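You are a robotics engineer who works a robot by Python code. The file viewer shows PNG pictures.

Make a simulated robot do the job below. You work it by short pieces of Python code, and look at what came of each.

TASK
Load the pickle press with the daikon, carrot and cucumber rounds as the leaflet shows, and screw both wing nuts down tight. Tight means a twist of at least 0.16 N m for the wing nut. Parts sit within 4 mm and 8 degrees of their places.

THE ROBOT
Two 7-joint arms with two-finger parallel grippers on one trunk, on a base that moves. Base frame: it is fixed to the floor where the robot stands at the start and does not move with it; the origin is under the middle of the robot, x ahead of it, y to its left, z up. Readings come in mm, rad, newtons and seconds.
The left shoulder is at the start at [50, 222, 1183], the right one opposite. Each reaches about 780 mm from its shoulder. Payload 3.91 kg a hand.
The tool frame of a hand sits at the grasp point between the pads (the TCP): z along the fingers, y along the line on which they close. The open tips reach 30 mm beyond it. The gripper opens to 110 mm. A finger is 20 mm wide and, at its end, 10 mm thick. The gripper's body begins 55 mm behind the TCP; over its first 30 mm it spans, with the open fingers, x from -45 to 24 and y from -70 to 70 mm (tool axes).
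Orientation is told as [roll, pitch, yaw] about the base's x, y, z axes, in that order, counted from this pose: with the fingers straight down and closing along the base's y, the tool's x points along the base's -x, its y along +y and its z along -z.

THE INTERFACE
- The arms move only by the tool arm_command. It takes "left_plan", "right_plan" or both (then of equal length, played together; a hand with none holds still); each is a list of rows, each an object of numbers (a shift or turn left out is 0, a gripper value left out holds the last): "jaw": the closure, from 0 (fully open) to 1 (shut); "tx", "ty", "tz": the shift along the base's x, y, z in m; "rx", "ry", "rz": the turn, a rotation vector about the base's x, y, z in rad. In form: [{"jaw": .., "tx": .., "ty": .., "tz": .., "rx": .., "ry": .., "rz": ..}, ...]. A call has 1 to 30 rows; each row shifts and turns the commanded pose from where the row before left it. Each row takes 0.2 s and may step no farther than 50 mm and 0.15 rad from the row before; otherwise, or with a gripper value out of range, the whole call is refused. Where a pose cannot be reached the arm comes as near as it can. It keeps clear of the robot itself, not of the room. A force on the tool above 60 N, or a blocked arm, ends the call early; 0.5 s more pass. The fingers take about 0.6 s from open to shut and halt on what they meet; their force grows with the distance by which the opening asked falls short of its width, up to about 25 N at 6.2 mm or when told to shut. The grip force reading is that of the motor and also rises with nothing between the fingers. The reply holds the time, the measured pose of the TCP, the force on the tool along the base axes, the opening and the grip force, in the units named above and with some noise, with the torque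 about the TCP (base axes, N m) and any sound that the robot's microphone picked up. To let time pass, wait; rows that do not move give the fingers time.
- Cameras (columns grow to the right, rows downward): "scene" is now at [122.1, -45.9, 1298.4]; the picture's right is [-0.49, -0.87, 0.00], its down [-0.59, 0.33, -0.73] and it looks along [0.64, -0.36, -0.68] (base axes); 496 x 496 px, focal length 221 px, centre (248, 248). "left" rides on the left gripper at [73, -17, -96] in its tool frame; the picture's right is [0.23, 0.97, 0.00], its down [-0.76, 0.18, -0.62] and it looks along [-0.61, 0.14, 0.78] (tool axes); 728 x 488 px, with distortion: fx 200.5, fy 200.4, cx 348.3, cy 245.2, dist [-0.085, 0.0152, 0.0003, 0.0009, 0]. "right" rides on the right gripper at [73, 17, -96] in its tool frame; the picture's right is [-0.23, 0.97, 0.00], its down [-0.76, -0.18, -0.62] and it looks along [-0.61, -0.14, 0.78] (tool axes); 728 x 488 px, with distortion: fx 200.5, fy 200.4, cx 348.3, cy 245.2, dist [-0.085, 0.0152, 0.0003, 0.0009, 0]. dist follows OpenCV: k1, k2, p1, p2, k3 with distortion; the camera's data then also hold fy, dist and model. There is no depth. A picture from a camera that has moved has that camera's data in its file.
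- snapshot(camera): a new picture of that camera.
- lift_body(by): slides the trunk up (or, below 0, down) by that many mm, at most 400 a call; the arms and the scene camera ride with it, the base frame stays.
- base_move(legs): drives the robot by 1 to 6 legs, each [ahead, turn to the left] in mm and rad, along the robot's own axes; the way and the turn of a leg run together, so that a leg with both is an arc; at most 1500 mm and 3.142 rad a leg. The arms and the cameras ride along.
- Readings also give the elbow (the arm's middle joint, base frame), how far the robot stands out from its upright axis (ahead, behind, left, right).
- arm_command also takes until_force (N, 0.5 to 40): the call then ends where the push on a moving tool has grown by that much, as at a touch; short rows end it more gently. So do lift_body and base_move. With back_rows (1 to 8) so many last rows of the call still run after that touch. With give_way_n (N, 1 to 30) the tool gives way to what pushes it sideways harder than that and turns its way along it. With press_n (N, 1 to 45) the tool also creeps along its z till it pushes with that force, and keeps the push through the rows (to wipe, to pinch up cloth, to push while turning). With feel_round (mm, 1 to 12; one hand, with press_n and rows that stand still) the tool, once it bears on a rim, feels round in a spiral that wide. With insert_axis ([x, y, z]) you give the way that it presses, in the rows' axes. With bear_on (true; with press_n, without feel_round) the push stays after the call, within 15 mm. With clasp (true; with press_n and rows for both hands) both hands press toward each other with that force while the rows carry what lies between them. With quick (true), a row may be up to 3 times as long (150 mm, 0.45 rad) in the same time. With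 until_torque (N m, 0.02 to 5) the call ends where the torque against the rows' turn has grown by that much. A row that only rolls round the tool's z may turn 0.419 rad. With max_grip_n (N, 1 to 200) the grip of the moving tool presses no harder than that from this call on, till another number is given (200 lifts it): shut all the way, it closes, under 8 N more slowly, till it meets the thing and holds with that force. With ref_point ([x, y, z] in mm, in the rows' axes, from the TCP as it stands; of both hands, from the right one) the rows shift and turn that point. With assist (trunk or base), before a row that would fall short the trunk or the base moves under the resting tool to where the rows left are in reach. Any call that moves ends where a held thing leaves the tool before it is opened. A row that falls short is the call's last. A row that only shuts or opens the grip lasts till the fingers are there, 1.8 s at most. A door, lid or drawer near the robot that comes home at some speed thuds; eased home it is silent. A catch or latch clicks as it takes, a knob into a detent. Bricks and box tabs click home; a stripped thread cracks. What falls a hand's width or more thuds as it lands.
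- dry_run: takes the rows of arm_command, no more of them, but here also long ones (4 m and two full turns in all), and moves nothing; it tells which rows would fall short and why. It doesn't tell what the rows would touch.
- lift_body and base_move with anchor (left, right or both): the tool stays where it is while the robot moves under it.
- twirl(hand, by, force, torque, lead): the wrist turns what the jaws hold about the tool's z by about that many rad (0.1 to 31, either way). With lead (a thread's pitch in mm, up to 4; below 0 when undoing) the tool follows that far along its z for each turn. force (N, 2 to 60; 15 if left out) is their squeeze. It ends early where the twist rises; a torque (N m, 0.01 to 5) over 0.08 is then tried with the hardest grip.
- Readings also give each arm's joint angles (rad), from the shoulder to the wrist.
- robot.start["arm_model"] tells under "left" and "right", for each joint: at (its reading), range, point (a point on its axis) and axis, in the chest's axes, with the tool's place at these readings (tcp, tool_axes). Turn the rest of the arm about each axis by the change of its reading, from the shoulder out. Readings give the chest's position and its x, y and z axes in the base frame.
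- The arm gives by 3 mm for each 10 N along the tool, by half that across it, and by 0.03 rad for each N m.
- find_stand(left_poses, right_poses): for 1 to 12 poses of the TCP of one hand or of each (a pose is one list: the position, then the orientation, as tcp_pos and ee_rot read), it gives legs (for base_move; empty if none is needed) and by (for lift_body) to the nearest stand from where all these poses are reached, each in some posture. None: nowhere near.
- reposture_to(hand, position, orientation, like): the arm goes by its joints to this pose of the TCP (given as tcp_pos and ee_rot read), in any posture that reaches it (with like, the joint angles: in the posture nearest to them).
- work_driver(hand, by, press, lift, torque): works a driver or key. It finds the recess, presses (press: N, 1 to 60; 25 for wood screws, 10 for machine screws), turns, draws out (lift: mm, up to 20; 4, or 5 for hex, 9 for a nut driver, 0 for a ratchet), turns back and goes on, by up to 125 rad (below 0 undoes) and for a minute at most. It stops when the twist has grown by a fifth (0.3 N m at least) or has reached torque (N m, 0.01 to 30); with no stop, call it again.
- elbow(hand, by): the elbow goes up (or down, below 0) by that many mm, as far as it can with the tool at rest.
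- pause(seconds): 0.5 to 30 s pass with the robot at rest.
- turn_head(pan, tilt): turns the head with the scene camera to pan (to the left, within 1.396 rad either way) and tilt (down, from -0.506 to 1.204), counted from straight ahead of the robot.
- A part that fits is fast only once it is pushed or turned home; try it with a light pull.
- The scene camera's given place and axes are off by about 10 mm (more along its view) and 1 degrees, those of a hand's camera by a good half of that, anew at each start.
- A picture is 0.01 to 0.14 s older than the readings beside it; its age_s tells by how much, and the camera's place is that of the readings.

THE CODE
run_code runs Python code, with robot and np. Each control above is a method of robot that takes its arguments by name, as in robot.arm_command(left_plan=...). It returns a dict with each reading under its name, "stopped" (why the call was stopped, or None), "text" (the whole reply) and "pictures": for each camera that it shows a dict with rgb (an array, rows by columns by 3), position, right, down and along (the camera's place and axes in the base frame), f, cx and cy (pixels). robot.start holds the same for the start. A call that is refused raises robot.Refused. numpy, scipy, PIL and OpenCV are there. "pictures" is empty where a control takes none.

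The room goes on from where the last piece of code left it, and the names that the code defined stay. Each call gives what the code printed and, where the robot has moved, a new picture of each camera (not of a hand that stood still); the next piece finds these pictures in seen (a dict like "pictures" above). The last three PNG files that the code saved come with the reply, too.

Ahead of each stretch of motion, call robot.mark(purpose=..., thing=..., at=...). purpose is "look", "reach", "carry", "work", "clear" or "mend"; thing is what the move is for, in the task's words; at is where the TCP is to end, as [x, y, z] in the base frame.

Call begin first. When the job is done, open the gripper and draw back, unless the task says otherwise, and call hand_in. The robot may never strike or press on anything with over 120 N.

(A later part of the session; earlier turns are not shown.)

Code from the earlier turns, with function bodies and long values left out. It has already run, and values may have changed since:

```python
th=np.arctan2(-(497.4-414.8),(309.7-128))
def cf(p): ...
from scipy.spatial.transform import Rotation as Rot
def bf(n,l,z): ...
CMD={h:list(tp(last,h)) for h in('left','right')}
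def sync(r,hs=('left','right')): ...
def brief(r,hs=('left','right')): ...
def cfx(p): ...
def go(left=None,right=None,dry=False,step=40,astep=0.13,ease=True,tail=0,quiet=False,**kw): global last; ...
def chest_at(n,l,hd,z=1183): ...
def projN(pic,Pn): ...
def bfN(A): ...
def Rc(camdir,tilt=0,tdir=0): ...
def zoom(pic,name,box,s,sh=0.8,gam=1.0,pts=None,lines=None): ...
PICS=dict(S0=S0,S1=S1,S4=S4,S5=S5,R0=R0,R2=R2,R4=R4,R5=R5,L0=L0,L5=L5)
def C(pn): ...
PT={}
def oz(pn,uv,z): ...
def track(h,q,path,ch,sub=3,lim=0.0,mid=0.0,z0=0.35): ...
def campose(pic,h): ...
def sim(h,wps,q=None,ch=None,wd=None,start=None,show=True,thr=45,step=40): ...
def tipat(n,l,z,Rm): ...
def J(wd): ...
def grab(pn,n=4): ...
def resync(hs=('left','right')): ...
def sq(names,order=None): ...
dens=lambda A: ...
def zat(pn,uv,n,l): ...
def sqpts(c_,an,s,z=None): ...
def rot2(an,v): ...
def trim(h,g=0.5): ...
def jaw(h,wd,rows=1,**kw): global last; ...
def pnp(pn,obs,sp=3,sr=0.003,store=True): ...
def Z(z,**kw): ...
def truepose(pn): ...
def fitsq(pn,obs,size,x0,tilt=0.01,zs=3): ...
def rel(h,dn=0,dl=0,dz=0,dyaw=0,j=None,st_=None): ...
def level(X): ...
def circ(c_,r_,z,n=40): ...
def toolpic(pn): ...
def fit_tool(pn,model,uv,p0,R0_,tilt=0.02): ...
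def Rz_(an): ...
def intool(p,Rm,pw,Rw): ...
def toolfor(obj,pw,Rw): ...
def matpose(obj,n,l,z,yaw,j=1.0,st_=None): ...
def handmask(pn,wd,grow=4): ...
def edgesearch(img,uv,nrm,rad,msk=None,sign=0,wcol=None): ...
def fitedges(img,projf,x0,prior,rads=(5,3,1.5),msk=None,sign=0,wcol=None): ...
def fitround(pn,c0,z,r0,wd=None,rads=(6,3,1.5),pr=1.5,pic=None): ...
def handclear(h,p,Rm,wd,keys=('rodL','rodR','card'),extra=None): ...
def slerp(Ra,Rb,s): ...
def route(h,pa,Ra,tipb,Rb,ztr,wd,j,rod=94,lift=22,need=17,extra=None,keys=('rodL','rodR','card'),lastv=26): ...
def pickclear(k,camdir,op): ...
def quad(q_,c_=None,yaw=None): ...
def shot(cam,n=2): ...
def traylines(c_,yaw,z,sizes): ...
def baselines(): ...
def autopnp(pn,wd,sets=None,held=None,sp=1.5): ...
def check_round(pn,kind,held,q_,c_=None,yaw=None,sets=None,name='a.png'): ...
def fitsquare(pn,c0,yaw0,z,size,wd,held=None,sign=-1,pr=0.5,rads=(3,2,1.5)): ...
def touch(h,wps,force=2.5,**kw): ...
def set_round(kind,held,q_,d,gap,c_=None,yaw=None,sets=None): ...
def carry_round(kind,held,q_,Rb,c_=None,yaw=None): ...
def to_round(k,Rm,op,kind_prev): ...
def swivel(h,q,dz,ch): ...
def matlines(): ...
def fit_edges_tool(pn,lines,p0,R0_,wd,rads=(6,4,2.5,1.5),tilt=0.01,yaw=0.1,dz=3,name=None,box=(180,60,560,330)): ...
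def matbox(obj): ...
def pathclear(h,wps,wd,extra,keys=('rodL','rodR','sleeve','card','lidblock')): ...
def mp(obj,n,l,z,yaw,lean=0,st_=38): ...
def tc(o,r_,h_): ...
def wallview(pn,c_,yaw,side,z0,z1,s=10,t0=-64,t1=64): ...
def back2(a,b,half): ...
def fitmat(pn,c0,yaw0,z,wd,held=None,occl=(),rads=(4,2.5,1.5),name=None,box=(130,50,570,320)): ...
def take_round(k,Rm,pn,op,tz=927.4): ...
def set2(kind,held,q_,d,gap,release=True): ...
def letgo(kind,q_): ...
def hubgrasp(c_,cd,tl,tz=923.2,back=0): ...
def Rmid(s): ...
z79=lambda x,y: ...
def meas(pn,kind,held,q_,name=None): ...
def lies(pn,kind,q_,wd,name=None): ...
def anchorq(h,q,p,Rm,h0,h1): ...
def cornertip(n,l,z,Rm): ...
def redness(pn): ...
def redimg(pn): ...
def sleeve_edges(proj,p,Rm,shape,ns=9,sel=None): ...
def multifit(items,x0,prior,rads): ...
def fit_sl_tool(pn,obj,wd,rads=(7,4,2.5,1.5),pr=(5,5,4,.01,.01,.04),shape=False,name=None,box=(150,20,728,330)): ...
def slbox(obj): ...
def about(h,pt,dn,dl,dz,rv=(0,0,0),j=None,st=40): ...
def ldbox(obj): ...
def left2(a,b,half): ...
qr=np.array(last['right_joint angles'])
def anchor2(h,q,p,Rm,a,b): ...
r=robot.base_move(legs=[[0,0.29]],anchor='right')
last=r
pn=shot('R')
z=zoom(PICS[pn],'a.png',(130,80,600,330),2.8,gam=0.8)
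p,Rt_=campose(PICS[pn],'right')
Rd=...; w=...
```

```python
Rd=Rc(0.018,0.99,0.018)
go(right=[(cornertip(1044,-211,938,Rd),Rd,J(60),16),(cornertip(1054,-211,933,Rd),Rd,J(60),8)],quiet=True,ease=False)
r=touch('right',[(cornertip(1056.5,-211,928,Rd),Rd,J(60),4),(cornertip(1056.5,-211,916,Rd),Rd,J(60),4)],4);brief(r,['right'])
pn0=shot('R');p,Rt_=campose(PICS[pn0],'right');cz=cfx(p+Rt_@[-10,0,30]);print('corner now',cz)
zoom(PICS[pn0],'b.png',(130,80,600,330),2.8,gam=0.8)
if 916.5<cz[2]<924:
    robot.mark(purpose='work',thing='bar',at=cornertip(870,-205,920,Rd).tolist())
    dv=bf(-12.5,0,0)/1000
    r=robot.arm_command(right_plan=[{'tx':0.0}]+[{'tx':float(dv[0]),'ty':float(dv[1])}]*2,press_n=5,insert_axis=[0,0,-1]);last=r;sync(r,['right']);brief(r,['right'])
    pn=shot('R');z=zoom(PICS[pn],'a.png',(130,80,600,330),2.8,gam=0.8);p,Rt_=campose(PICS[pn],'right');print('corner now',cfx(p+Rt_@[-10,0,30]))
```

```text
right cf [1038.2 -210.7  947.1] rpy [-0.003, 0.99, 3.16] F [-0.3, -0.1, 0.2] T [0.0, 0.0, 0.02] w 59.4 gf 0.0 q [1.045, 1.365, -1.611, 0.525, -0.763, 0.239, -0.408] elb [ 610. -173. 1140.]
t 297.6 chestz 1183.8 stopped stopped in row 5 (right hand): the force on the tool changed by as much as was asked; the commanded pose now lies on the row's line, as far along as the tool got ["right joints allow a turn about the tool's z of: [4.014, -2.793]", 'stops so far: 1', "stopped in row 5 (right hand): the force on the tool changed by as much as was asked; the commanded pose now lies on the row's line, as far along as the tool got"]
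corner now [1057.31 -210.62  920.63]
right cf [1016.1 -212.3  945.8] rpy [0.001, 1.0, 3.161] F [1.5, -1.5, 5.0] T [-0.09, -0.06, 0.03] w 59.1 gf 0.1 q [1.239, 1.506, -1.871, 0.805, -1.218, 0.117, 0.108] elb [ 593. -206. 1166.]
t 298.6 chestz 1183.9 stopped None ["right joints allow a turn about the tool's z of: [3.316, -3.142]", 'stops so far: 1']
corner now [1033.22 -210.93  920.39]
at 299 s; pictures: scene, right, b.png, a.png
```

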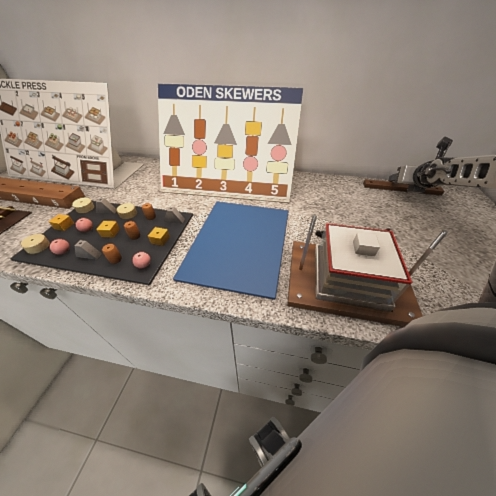

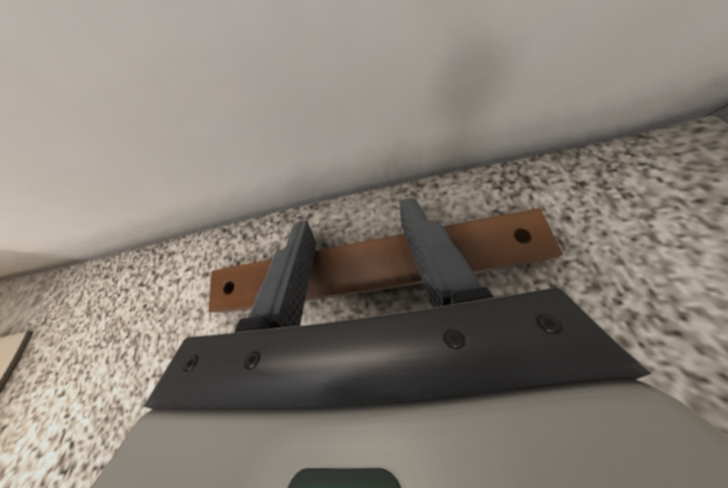

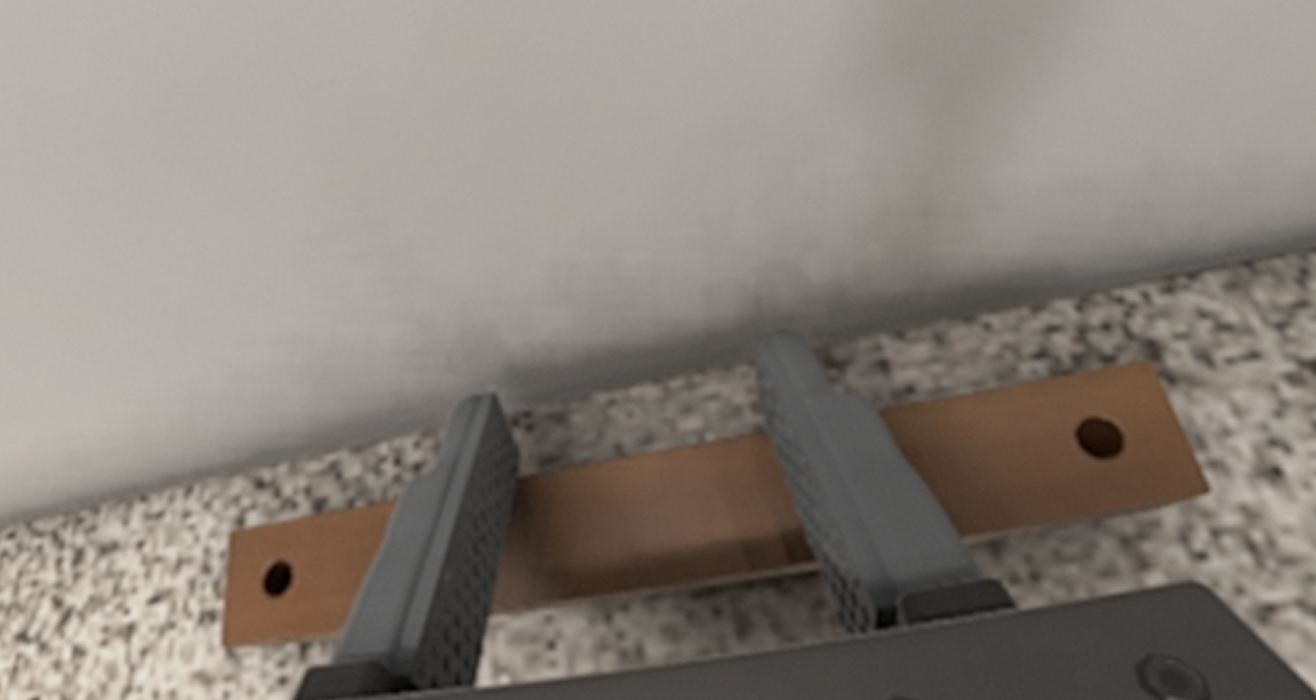

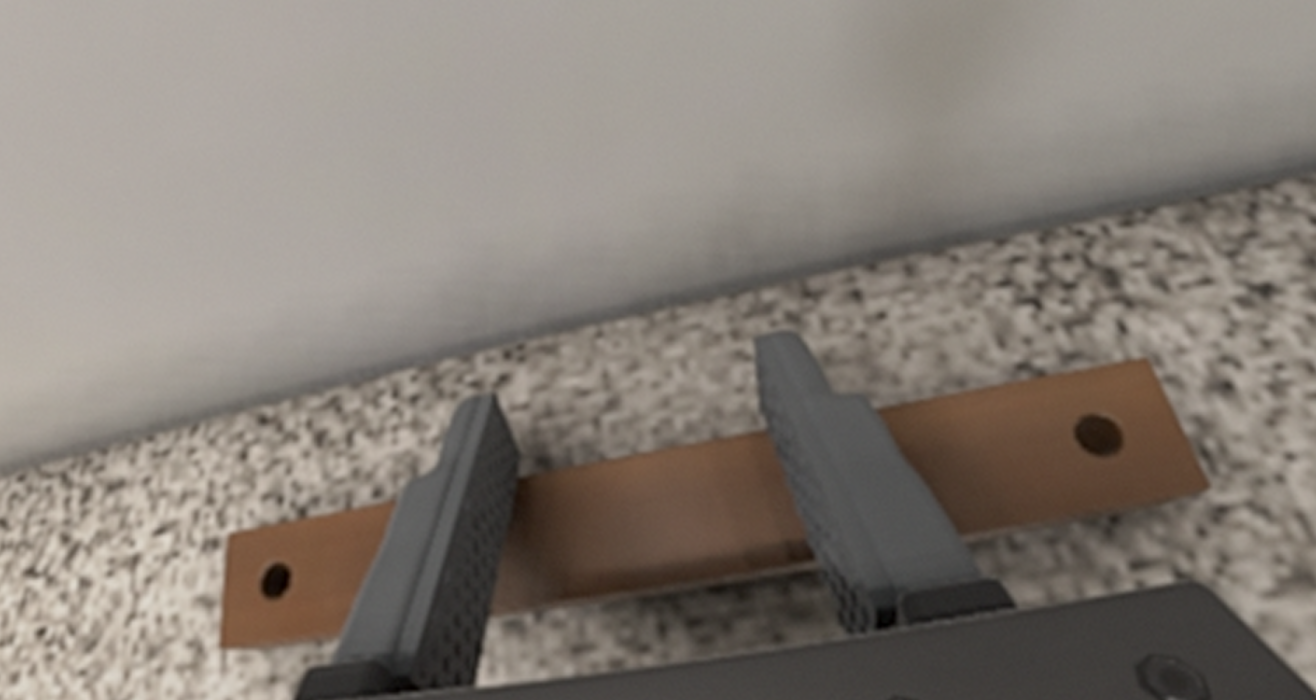

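```python
cp=np.array([-10,0,21.]);c0=cfx(CMD['right'][0]+CMD['right'][1]@cp);print(c0)
def conpose(n,l,z,Rm): return bf(n,l,z)-Rm@cp
wdrag=[]
for s in(0.25,0.5,0.75,1.0):
    Rm=Rc(0.018+0.008*s,1.0-0.5*s,0.018+0.008*s);wdrag.append((conpose(c0[0]+(838-c0[0])*s,c0[1]+6*s,c0[2],Rm),Rm,None,22))
q1=sim('right',wdrag,thr=50);d=go(right=wdrag,dry=True)
Rv=Rc(np.pi/2+0.026)
for HD in(0.3,0.4):
  for zz in(1184,1225):
    Rh=Rc(0.7,0.25,0);ph=tipat(823,-205,950,Rv)
    q2=sim('right',[(tipat(838,-205,948,wdrag[-1][1]),wdrag[-1][1],None),(tipat(828,-205,952,Rh),Rh,None),(ph,Rv,None)],q=q1,show=False)
    q3=anchor2('right',q2,ph,Rv,(0.837,1184),(HD,1184));ch=chest_at(152,75,HD,1184);print('HD',HD,zz)
    q4=sim('right',[(tipat(823,-205,914,Rv),Rv,J(44)),(tipat(800,-170,1000,Rv),Rv,1)],q=q3,ch=ch,thr=45)
    q4=anchor2('right',q4,tipat(800,-170,1000,Rv),Rv,(HD,1184),(HD,zz));ch=chest_at(152,75,HD,zz)
    q5=sim('right',[(tipat(720,-70,1080,Rv),Rv,1),(tipat(640,-10,1090,Rv),Rv,1),(tipat(580,-5,1085,Rv),Rv,1)],q=q4,ch=ch,thr=30,wd=30)
    for nm,xy,nx in(('R',(582.3,-105),(751.6,-101.4)),('L',(577,93.9),(716.7,44.9))):
        q6=sim('right',[(tipat(*nx,1000,Rv),Rv,J(20)),(tipat(*nx,915,Rv),Rv,J(20))],q=q5,ch=ch,show=False);print('   nut',nm,'pick q4',q6[3].round(2),end=' ')
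        sim('right',[(tipat(700,xy[1],1080,Rv),Rv,J(20)),(tipat(*xy,1080,Rv),Rv,J(20))],q=q6,ch=ch,thr=0)
```

```text
[1028.33 -212.13  926.04]
right 10 rows; q [ 1.21  2.   -1.62  1.59 -1.68  0.73  0.52] elb [ 490. -293. 1221.] maxerr 0.0 {'wallB': (45, 'tip', 0), 'counter': (29, 'body', 0)}
10 rows: every row is in reach
HD 0.3 1184
right 5 rows; q [ 1.45  0.83 -1.18  0.96 -1.82  1.77 -1.21] elb [ 530. -258. 1167.] maxerr 0.0 {}
right 10 rows; q [ 1.97  0.91 -1.63  1.97 -1.25  1.71 -0.22] elb [ 507. -281. 1259.] maxerr 0.0 {}
   nut R pick q4 1.31 right 9 rows; q [ 2.08  1.23 -1.74  2.05 -1.28  1.77 -0.46] elb [ 447. -353. 1239.] maxerr 0.0 {}
   nut L pick q4 1.34 right 9 rows; q [ 1.92  0.58 -1.62  1.79 -1.25  1.65 -0.08] elb [ 542. -191. 1272.] maxerr 0.0 {}
HD 0.3 1225
right 5 rows; q [ 1.45  0.83 -1.18  0.96 -1.82  1.77 -1.21] elb [ 530. -258. 1167.] maxerr 0.0 {}
right 10 rows; q [ 1.76  0.93 -1.52  2.02 -1.38  1.71 -0.19] elb [ 514. -283. 1262.] maxerr 0.0 {}
   nut R pick q4 1.27 right 9 rows; q [ 1.81  1.26 -1.57  2.1  -1.39  1.73 -0.45] elb [ 449. -356. 1251.] maxerr 0.0 {}
   nut L pick q4 1.3 right 9 rows; q [ 1.75  0.6  -1.54  1.84 -1.39  1.66 -0.05] elb [ 552. -192. 1272.] maxerr 0.0 {}
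HD 0.4 1184
right 5 rows; q [ 1.4   1.03 -1.13  1.1  -1.79  1.79 -1.17] elb [ 535. -270. 1163.] maxerr 0.0 {}
right 10 rows; q [ 1.99  1.06 -1.63  2.06 -1.24  1.74 -0.17] elb [ 520. -282. 1249.] maxerr 0.0 {}
   nut R pick q4 1.42 right 9 rows; q [ 2.12  1.39 -1.74  2.13 -1.28  1.84 -0.43] elb [ 456. -352. 1219.] maxerr 0.0 {}
   nut L pick q4 1.47 right 9 rows; q [ 1.95  0.73 -1.64  1.89 -1.25  1.66 -0.03] elb [ 558. -193. 1269.] maxerr 0.0 {}
HD 0.4 1225
right 5 rows; q [ 1.4   1.03 -1.13  1.1  -1.79  1.79 -1.17] elb [ 535. -270. 1163.] maxerr 0.0 {}
right 10 rows; q [ 1.75  1.08 -1.49  2.11 -1.37  1.73 -0.15] elb [ 525. -284. 1254.] maxerr 0.0 {}
   nut R pick q4 1.39 right 9 rows; q [ 1.8   1.43 -1.53  2.18 -1.39  1.77 -0.43] elb [ 453. -356. 1240.] maxerr 0.0 {}
   nut L pick q4 1.43 right 9 rows; q [ 1.76  0.74 -1.54  1.94 -1.38  1.67  0.01] elb [ 568. -193. 1269.] maxerr 0.0 {}
at 299 s; pictures: scene
```

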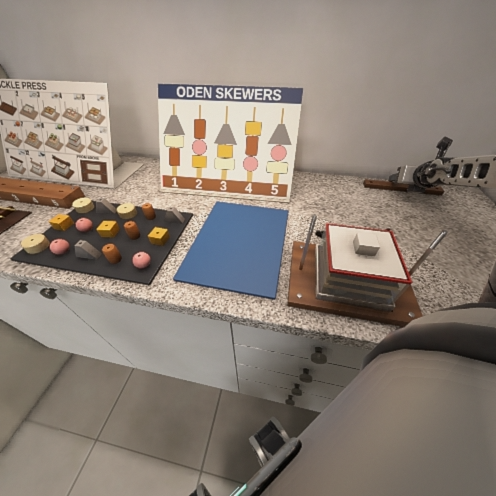

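```python
wdrag=[]
for s in(0.25,0.5,0.75,1.0):
    Rm=Rc(0.018+0.008*s,1.0-0.38*s,0.018+0.008*s);wdrag.append((conpose(c0[0]+(838-c0[0])*s,c0[1]+6*s,c0[2],Rm),Rm,None,22))
r=go(right=wdrag,press_n=3.5,insert_axis=[0,0,-1])
pn=shot('R');z=zoom(PICS[pn],'a.png',(130,80,600,330),2.8,gam=0.8);p,Rt_=campose(PICS[pn],'right');print('corner now',cfx(p+Rt_@[-10,0,30]))
```

```text
right cf [ 832.3 -204.2  945.3] rpy [0.001, 0.611, 3.165] F [0.8, -1.0, 1.9] T [-0.05, -0.02, -0.01] w 59.5 gf 0.0 q [1.229, 2.047, -1.693, 1.684, -1.874, 0.606, 0.702] elb [ 478. -299. 1222.]
t 301.1 chestz 1183.9 stopped None ["right joints allow a turn about the tool's z of: [2.443, -5.236]", 'stops so far: 1']
corner now [ 840.77 -204.2   915.42]
at 301 s; pictures: scene, right, a.png
```

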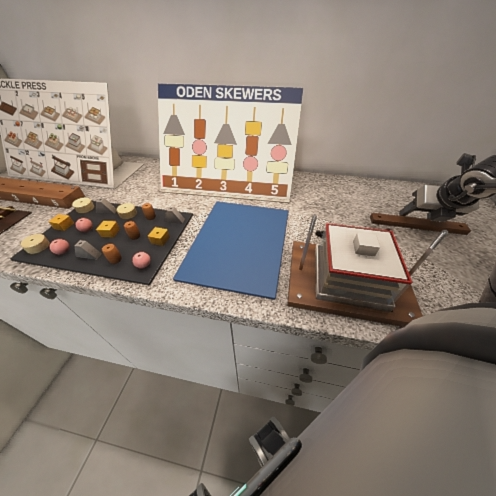

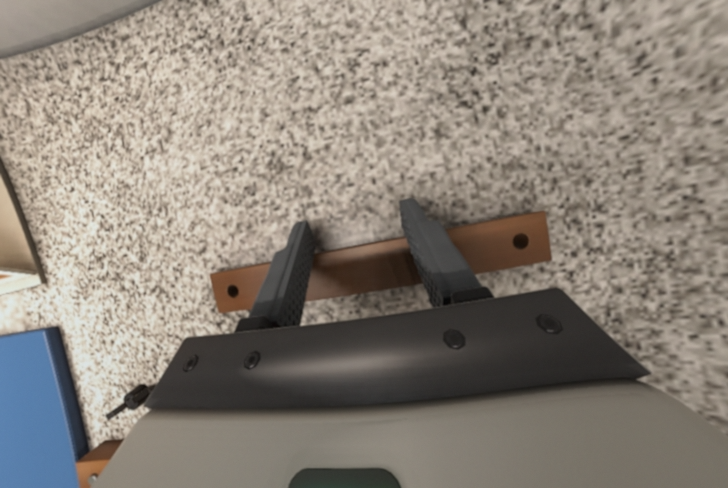

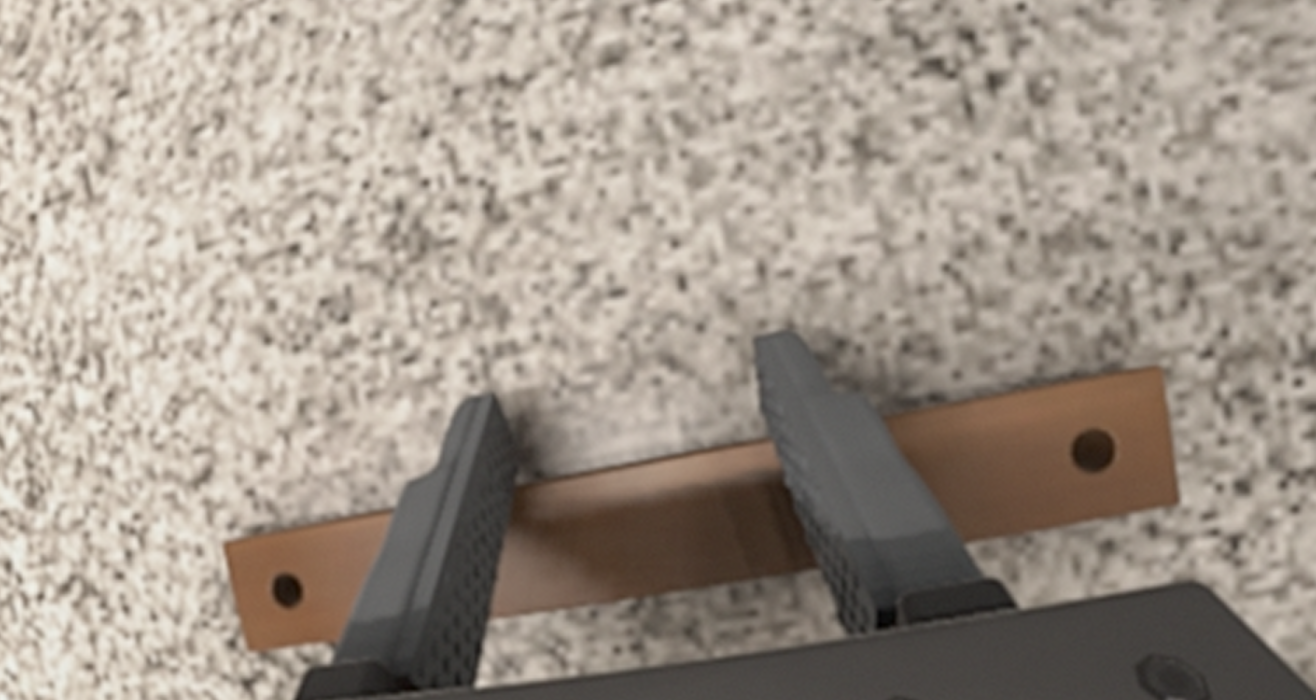

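```python
for zt in(924,926):
    hL,hR=oz(pn,z(287,590),zt),oz(pn,z(1093,450),zt);print(hL,hR,np.linalg.norm(hL-hR).round(1))
BAR=(hL+hR)[:2]/2;BY=float(np.arctan2(-(hL-hR)[0],(hL-hR)[1]));print(BAR,BY)
R0_=CMD['right'][1];t0=cfx(CMD['right'][0]+30*R0_[:,2]);Rv=Rc(np.pi/2+BY);Rh=Rc(0.6,0.33,0)
w=[(tipat(t0[0]-2,t0[1],944,R0_),R0_,None,20),(tipat(832,-200,955,Rh),Rh,J(50)),(tipat(BAR[0]+5,BAR[1]+10,952,Rv),Rv,J(46))]
q2=sim('right',w,thr=45);d=go(right=w,dry=True,astep=0.145);assert 'short' not in d['text']
robot.mark(purpose='reach',thing='bar',at=tipat(*BAR,914,Rv).tolist())
r=go(right=w,astep=0.145)
r=robot.base_move(legs=[[0,-0.49]],anchor='right');last=r;print(r['stopped'],cf(np.r_[r['robot x, y, heading'][:2],0]),r['robot x, y, heading'][2]-th)
resync();brief(last,['right','left'])
pn=shot('R');z=zoom(PICS[pn],'a.png',(200,20,520,330),3.4,gam=0.8)
```

```text
[ 815.1 -104.   924. ] [ 820.5 -305.7  924. ] 201.8
[ 815.5 -105.7  926. ] [ 820.8 -304.3  926. ] 198.7
[ 818.15 -205.  ] 0.026680475038399213
right 15 rows; q [ 1.02  1.8  -1.24  1.24 -1.39  1.41 -1.31] elb [ 544. -257. 1215.] maxerr 0.0 {}
14 rows: every row is in reach
right cf [ 823.4 -196.4  982. ] rpy [-0.007, 0.003, -1.544] F [0.7, 0.3, -0.3] T [-0.02, -0.02, 0.03] w 46.6 gf 0.0 q [1.134, 1.778, -1.326, 1.225, -1.419, 1.435, -1.312] elb [ 545. -256. 1206.]
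t 304.3 chestz 1188.2 stopped None ["right joints allow a turn about the tool's z of: [4.189, -1.571]", 'stops so far: 1']
None [147.  81.   0.] 0.34766895765394923
right cf [ 823.4 -195.2  981.4] rpy [-0.005, 0.0, -1.545] F [-0.7, 0.0, 0.9] T [-0.03, 0.02, -0.02] w 46.6 gf 0.1 q [1.375, 0.862, -1.18, 0.791, -1.831, 1.656, -1.353] elb [ 543. -246. 1155.]
left cf [ 320.1  478.6 1070.7] rpy [-0.001, -0.001, -0.137] F [0.0, 0.2, 0.1] T [0.05, 0.0, 0.01] w 44.1 gf 0.1 q [1.422, 1.47, -1.114, 2.3, 1.77, -1.808, 0.361] elb [  67.  597. 1190.]
t 309.1 chestz 1188.2 stopped None ['stops so far: 1']
at 309 s; pictures: scene, right, left, a.png
```

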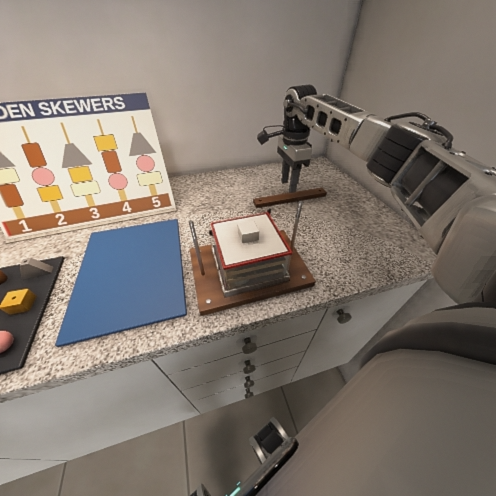

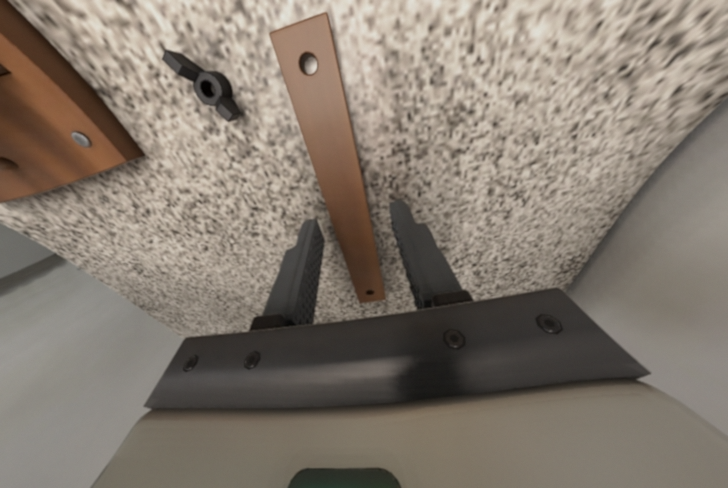

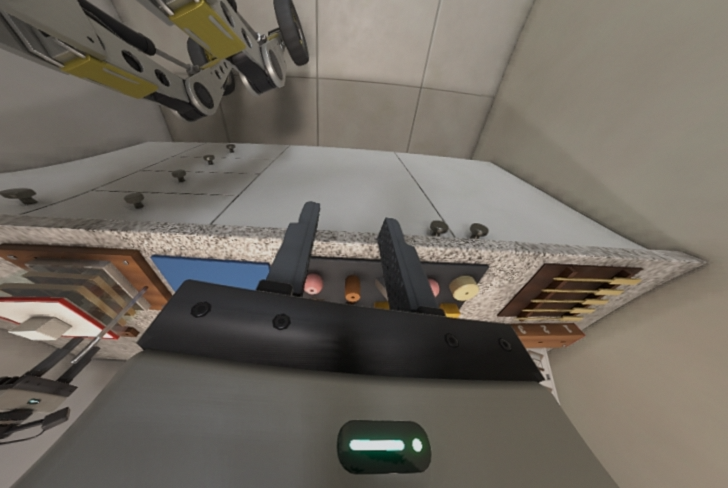

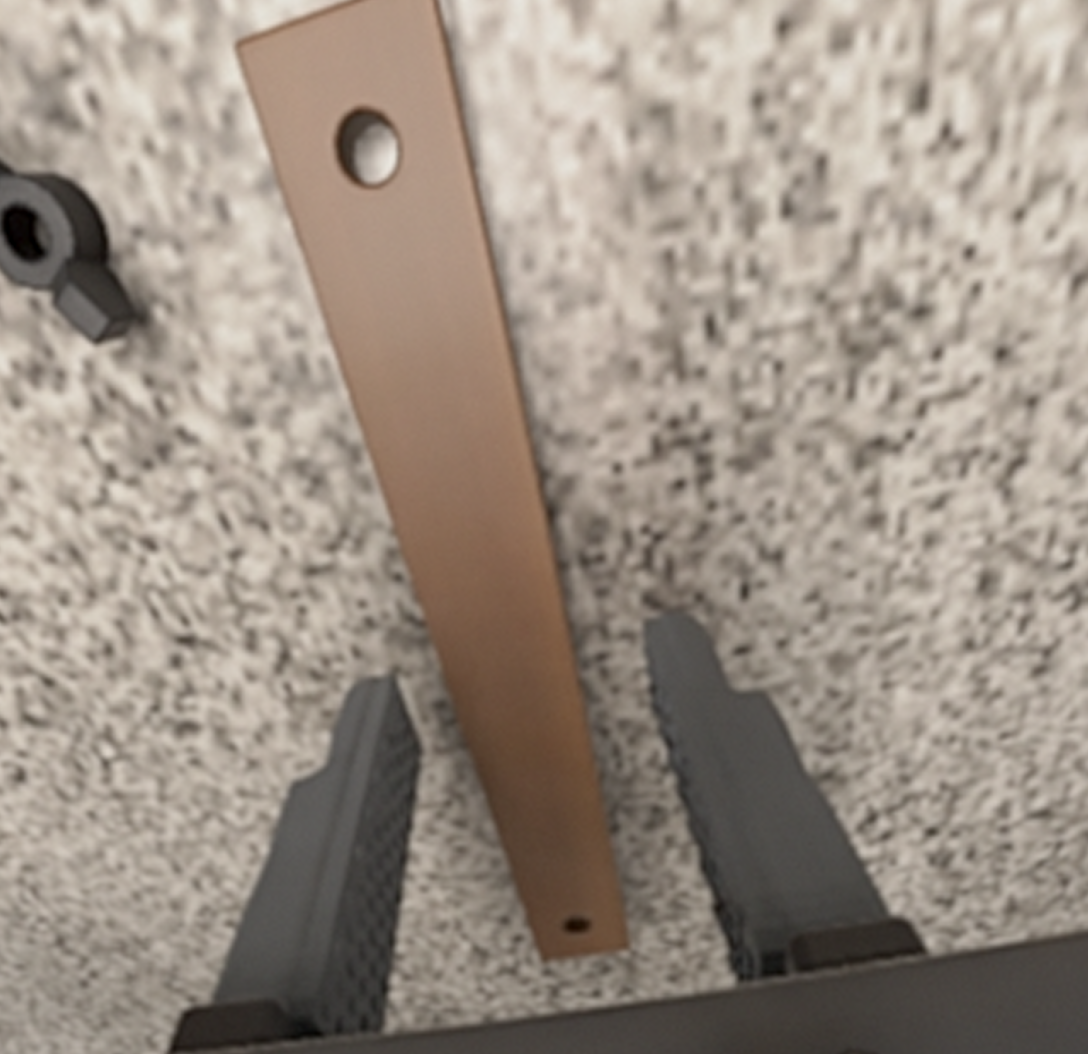

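```python
best=None
for zt in np.arange(921,931,0.25):
    hL,hR=oz(pn,z(368,146),zt),oz(pn,z(576,924),zt);e=abs(np.linalg.norm(hL-hR)-199)
    if best is None or e<best[0]: best=(e,zt,hL,hR)
_,zt,hL,hR=best;print(zt,hL,hR,'hole dia',np.linalg.norm(oz(pn,z(334,150),zt)-oz(pn,z(402,142),zt)),'width',np.linalg.norm(oz(pn,z(235,46),zt)-oz(pn,z(436,-24),zt)))
BAR=(hL+hR)[:2]/2;BY=float(np.arctan2(-(hL-hR)[0],(hL-hR)[1]));p,Rt_=campose(PICS[pn],'right');print(BAR,BY,cfx(p),cfx(CMD['right'][0]))
Rv=Rc(np.pi/2+BY)
go(right=[(tipat(*BAR,932,Rv),Rv,J(44),14)],quiet=True,ease=False)
r=touch('right',[(tipat(*BAR,914,Rv),Rv,J(42),5)],4);print(r['stopped'])
last=robot.arm_command(right_plan=[{'jaw':1.0}]);brief(last,['right'])
pn=shot('R');z=zoom(PICS[pn],'a.png',(220,20,500,330),3.4,gam=0.8)
```

```text
924.75 [ 814.7 -105.7  924.8] [ 819.  -304.8  924.8] hole dia 11.115754585272203 width 31.80251562376783
[ 816.85 -205.25] 0.021593830362590712 [ 822.72 -195.83  982.04] [ 823.07 -195.53  981.72]
None
right cf [ 817.8 -204.3  944.5] rpy [0.001, -0.001, -1.547] F [0.3, 0.2, -0.5] T [0.0, 0.0, 0.0] w 31.2 gf 24.9 q [1.288, 0.894, -1.18, 0.817, -1.815, 1.574, -1.356] elb [ 530. -252. 1138.]
t 312.2 chestz 1188.2 stopped None ["right joints allow a turn about the tool's z of: [4.363, -1.571]", 'stops so far: 1']
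at 312 s; pictures: scene, right, a.png
```

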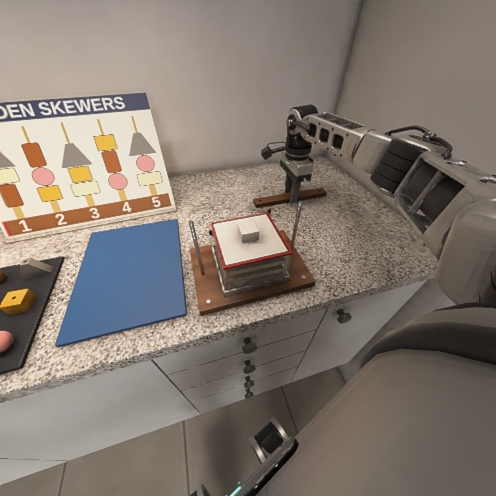

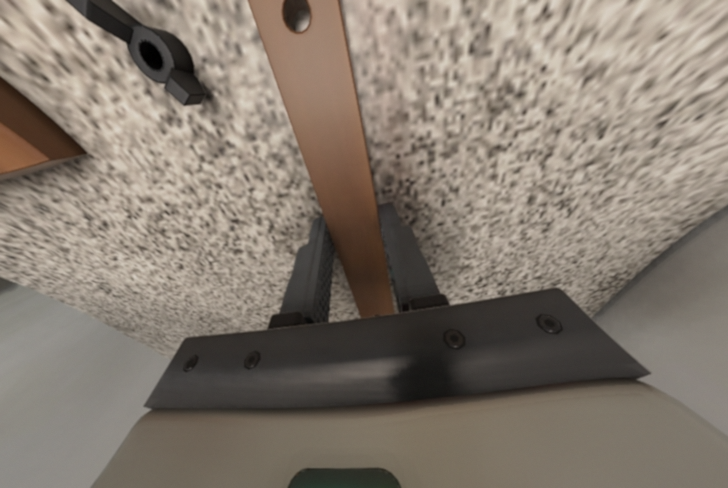

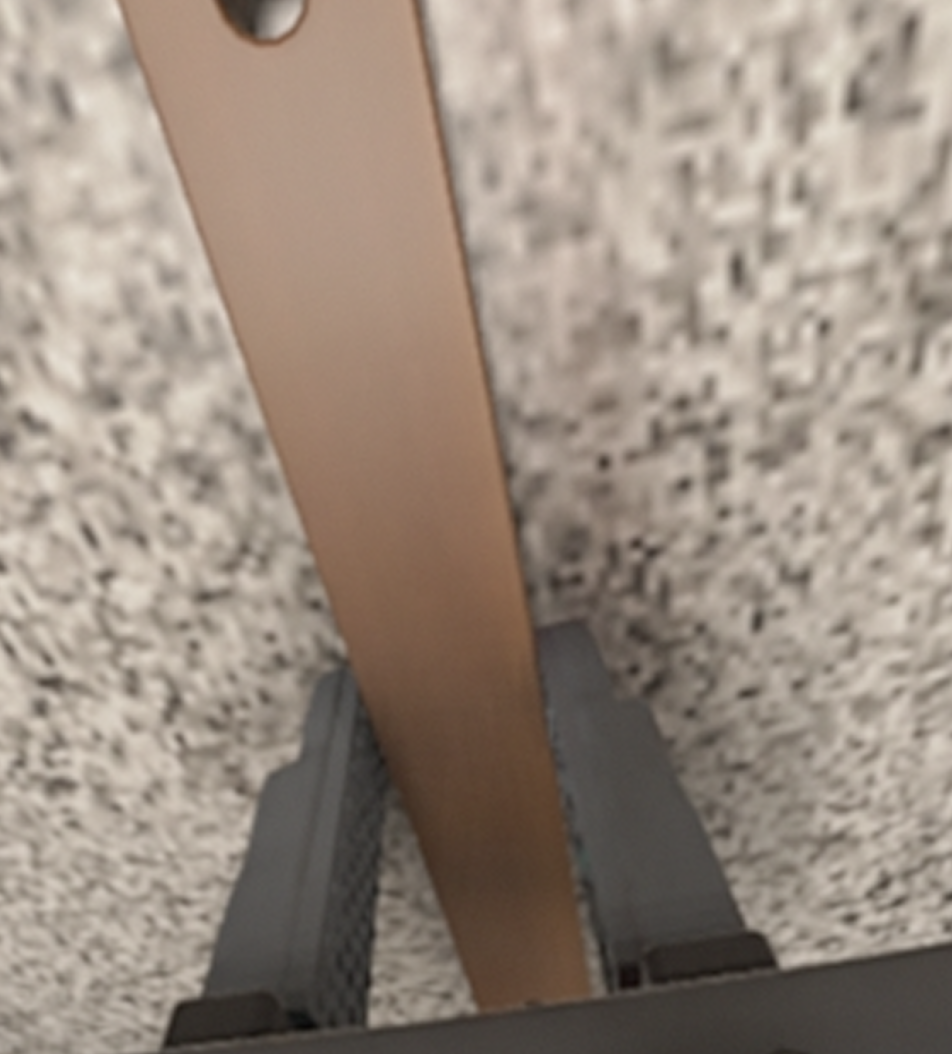

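```python
ys=np.linspace(-85,108,24);Pn=[];Tn=[];On=[];sg=[]
for s in(-1,1):
    for y in ys: Pn.append([16*s,y,0]);Tn.append([0,1,0]);On.append([s,0,0]);sg.append(1)
for a in np.linspace(0,2*np.pi,24,endpoint=False): Pn.append([5.5*np.cos(a),99.5+5.5*np.sin(a),0]);Tn.append([-np.sin(a),np.cos(a),0]);On.append([np.cos(a),np.sin(a),0]);sg.append(1)
BL_=tuple(np.array(v,float) for v in(Pn,Tn,On,sg))
def brown(pn):
    im=np.asarray(PICS[pn]['rgb'],np.float32);return np.repeat((im[...,0]-im[...,2])[...,None],3,2)*1.5
def fit_bar(pn,obj,rads=(5,3,1.5),pr=(2,3,1.5,.005,.003,.015),name=None):
    tpic=toolpic(pn);T=lambda x:(obj[0]+obj[1]@x[:3],obj[1]@Rot.from_rotvec(x[3:6]).as_matrix());Pn,Tn,On,_=BL_
    def pf(x):
        p,Rm=T(x);A=Pn@Rm.T+p;return projN(tpic,A),projN(tpic,A+0.3*Tn@Rm.T),projN(tpic,A+0.3*On@Rm.T)
    x,n_,N=multifit([(brown(pn),pf,None,np.r_[-np.ones(48),np.ones(24)])],np.zeros(6),pr,rads);print('bar fit',x[:3].round(2),np.degrees(x[3:]).round(2),n_,'/',N,'in tool',T(x)[0].round(2))
    if name: zoom(PICS[pn],name,(220,0,500,330),3.4,gam=0.8,pts=list(pf(x)[0]))
    return T(x)
p,Rt_=campose(PICS[pn],'right');BRt=fit_bar(pn,intool(p,Rt_,bf(*BAR,925),Rz_(BY)),name='a.png');print(BRt[1].round(3))
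RC=(PT['rodL1'][:2]+PT['rodR1'][:2])/2;v=PT['rodL1']-PT['rodR1'];RY=float(np.arctan2(-v[0],v[1]));print(RC,RY,np.linalg.norm(v))
def barbox(obj): return [('bar',obj[0]+obj[1]@[0,0,-8],np.array([16,117,8]),obj[1])]
wb=[mp(BRt,*BAR,950,BY,0,20),mp(BRt,785,-165,1030,RY),mp(BRt,715,-80,1092,RY),mp(BRt,640,-20,1104,RY),mp(BRt,592,-6.5,1102,RY,0,28),mp(BRt,*RC,1092,RY,0,12)]
print(pathclear('right',wb[:-1],31,barbox(BRt),('rodL','rodR','sleeve','stack')));sim('right',wb,thr=45);d=go(right=wb,dry=True)
```

```text
bar fit [-0.79  1.15 -2.68] [0.16 0.   0.13] 47 / 55 in tool [ 1.54 -0.19 21.08]
[[ 0.  1. -0.]
 [ 1. -0. -0.]
 [-0. -0. -1.]]
[579.65  -5.55] 0.026230757954086626 198.89482657012243
16.0
right 14 rows; q [ 1.95  1.   -1.62  2.02 -1.27  1.73 -0.2 ] elb [ 511. -282. 1253.] maxerr 0.0 {}
14 rows: every row is in reach
at 312 s; pictures: scene, a.png
```

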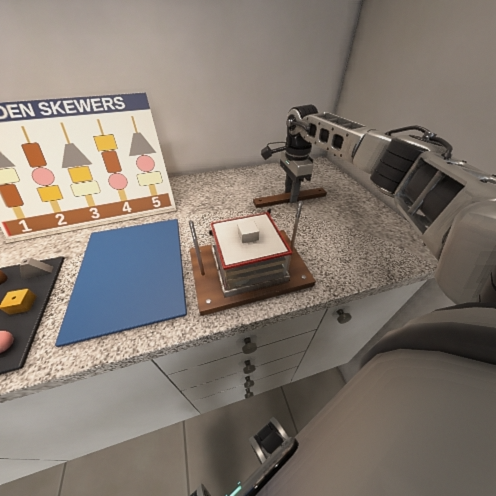

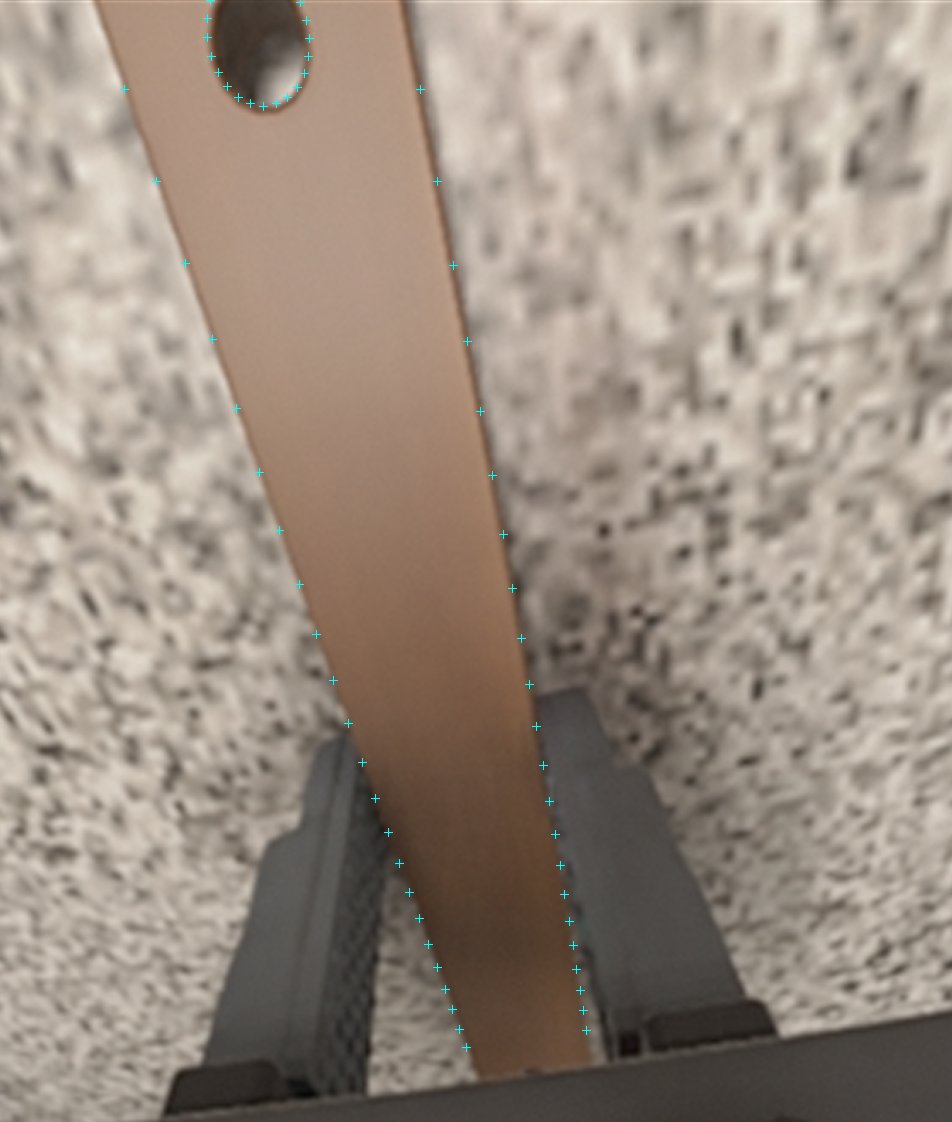

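```python
robot.mark(purpose='carry',thing='bar',at=[float(v) for v in mp(BRt,*RC,1047,RY)[0]])
r=go(right=wb,tail=2);pn=shot('R');ps=shot('S')
z=zoom(PICS[pn],'a.png',(200,0,520,330),3.4,gam=0.8)
zs=zoom(PICS[ps],'b.png',(175,150,335,320),7,gam=0.8)
```

```text
right cf [ 578.9   -5.8 1111.6] rpy [0.001, -0.001, -1.547] F [-0.7, 0.9, -0.5] T [0.01, 0.01, 0.02] w 31.2 gf 25.1 q [1.773, 0.988, -1.396, 2.023, -1.312, 1.829, -0.166] elb [ 522. -276. 1224.]
t 315.5 chestz 1185.4 stopped None ["right joints allow a turn about the tool's z of: [3.142, -2.793]", 'stops so far: 1']
at 316 s; pictures: scene, right, a.png, b.png
```

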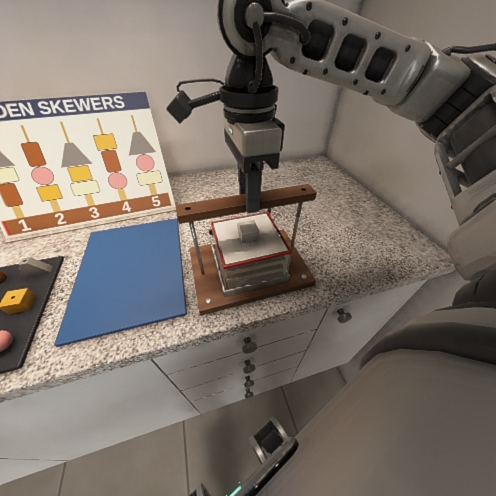

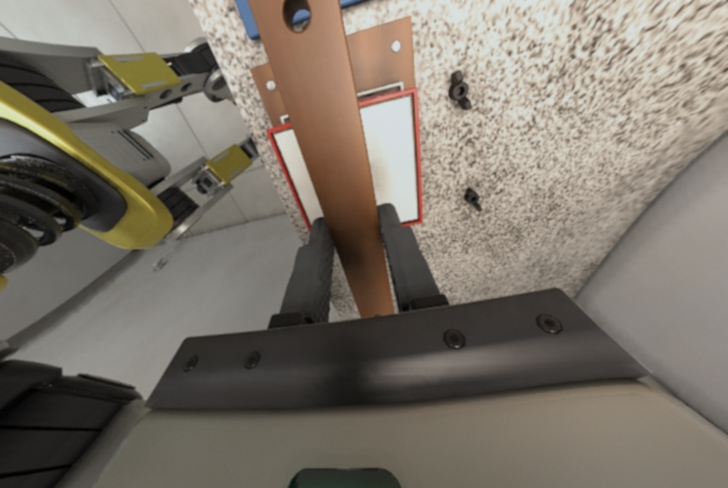

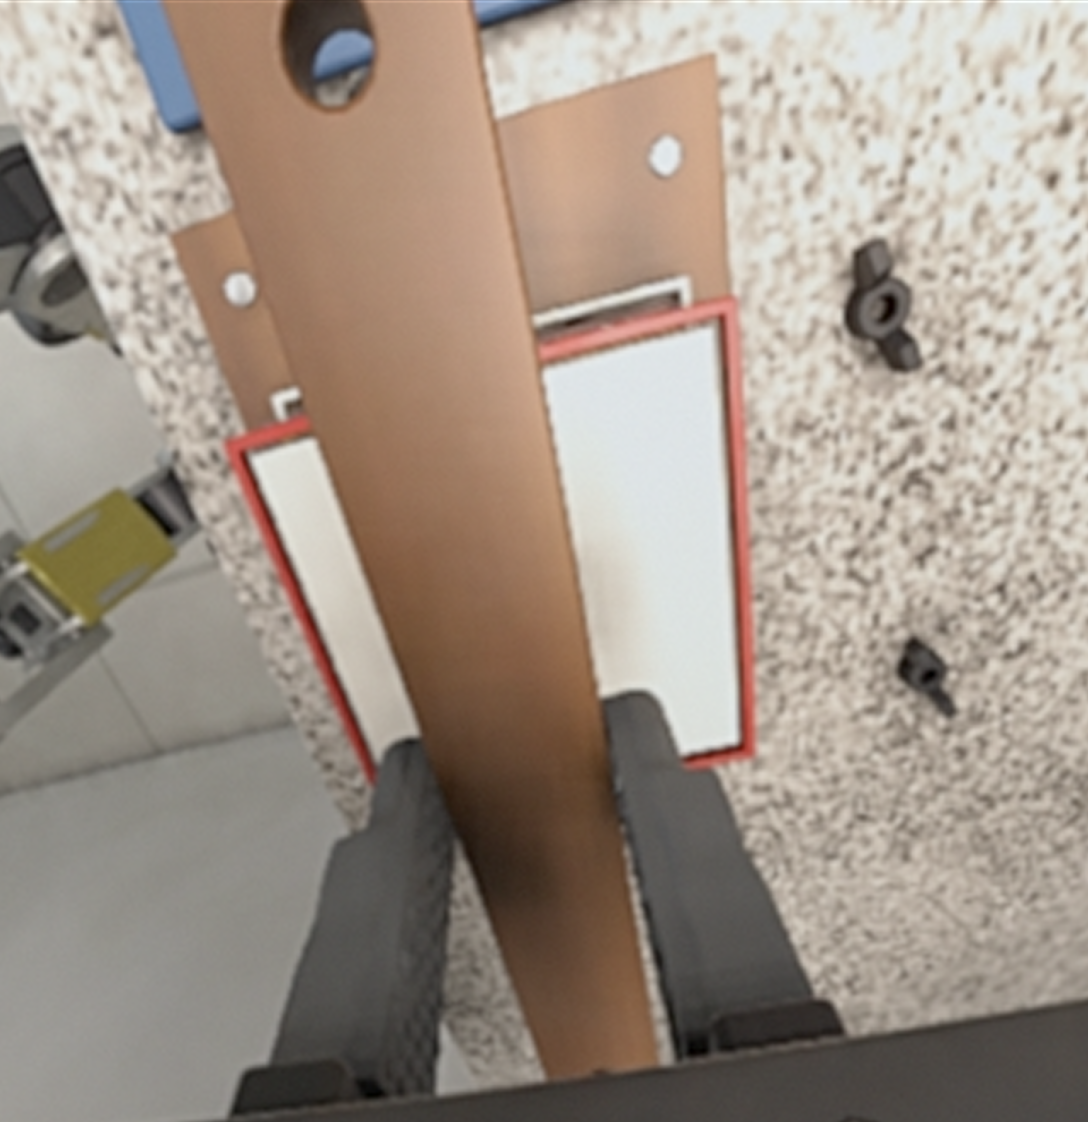

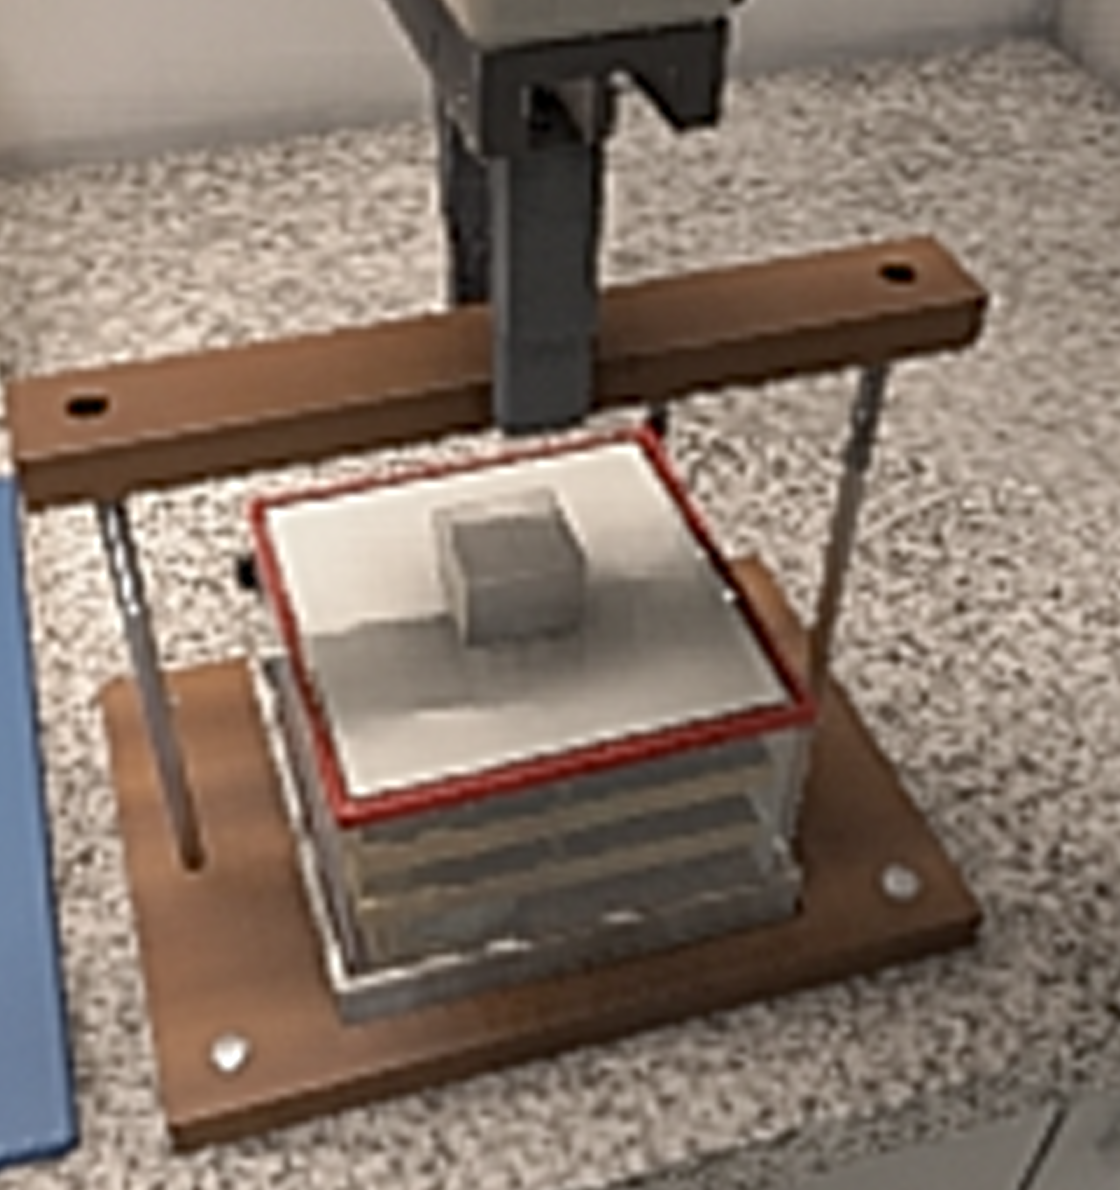

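```python
for k,u in dict(vFL=(-63,63),vBL=(63,63),vBR=(63,-63)).items(): PT[k]=np.r_[np.array([580.9,-5.6])+rot2(0.030,u),1009.5]
pnp(pn,Z(z,sFL=(240,289),sBL=(665,155),bFL=(171,236),bBL=(716,54),vFL=(225,443),vBL=(738,296),vBR=(755,757)),store=False)
B2=fit_bar(pn,BRt,rads=(3,1.5),pr=(1,1.5,1,.01,.003,.005));p,Rt_=truepose(pn)
for o in(BRt,B2):
    hs=[cfx(p+Rt_@(o[0]+o[1]@[0,s*99.45,-15])) for s in(1,-1)];print('L',(hs[0]-PT['rodL1']).round(1),'R',(hs[1]-PT['rodR1']).round(1))
pnp(ps,Z(zs,sFL=(229,1052),sFR=(899,882),bFL=(172,1125),bFR=(982,915),vFL=(334,808),vBL=(249,501),vBR=(652,424)),store=False,sp=6,sr=0.01)
zt=cfx(p+Rt_@B2[0])[2];print(zt,'scene holes',oz(ps,zs(87,405),zt)-PT['rodL1'],oz(ps,zs(897,273),zt)-PT['rodR1'])
zoom(PICS[pn],'a.png',(270,0,330,50),16,gam=0.7,lines=[projN(C(pn),bfN(circ(PT['rodL1'],4,1068)))]);
```

```text
R149 dp [-0.41  0.91  1.41] [ 0.06 -0.04  0.02] res {'sFL': 0.4, 'sBL': 0.3, 'bFL': 0.2, 'bBL': 0.2, 'vFL': 0.3, 'vBL': 0.2, 'vBR': 0.3}
bar fit [ 0.03  0.2  -0.81] [ 0.32 -0.01 -0.  ] 43 / 51 in tool [ 1.74 -0.16 21.89]
L [-0.7  1.4  9.5] R [-1.2  1.4  9.2]
L [-0.7  1.7  9.2] R [-1.1  1.7  7.8]
S150 dp [-2.15 -1.92 -0.21] [ 0.11 -0.18  0.24] res {'sFL': 0.5, 'sFR': 0.1, 'bFL': 0.4, 'bFR': 0.3, 'vFL': 0.6, 'vBL': 0.4, 'vBR': 0.6}
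1091.453543377518 scene holes [ 2.75  0.73 23.5 ] [ 2.44 -2.54 23.66]
at 316 s; pictures: a.png
```

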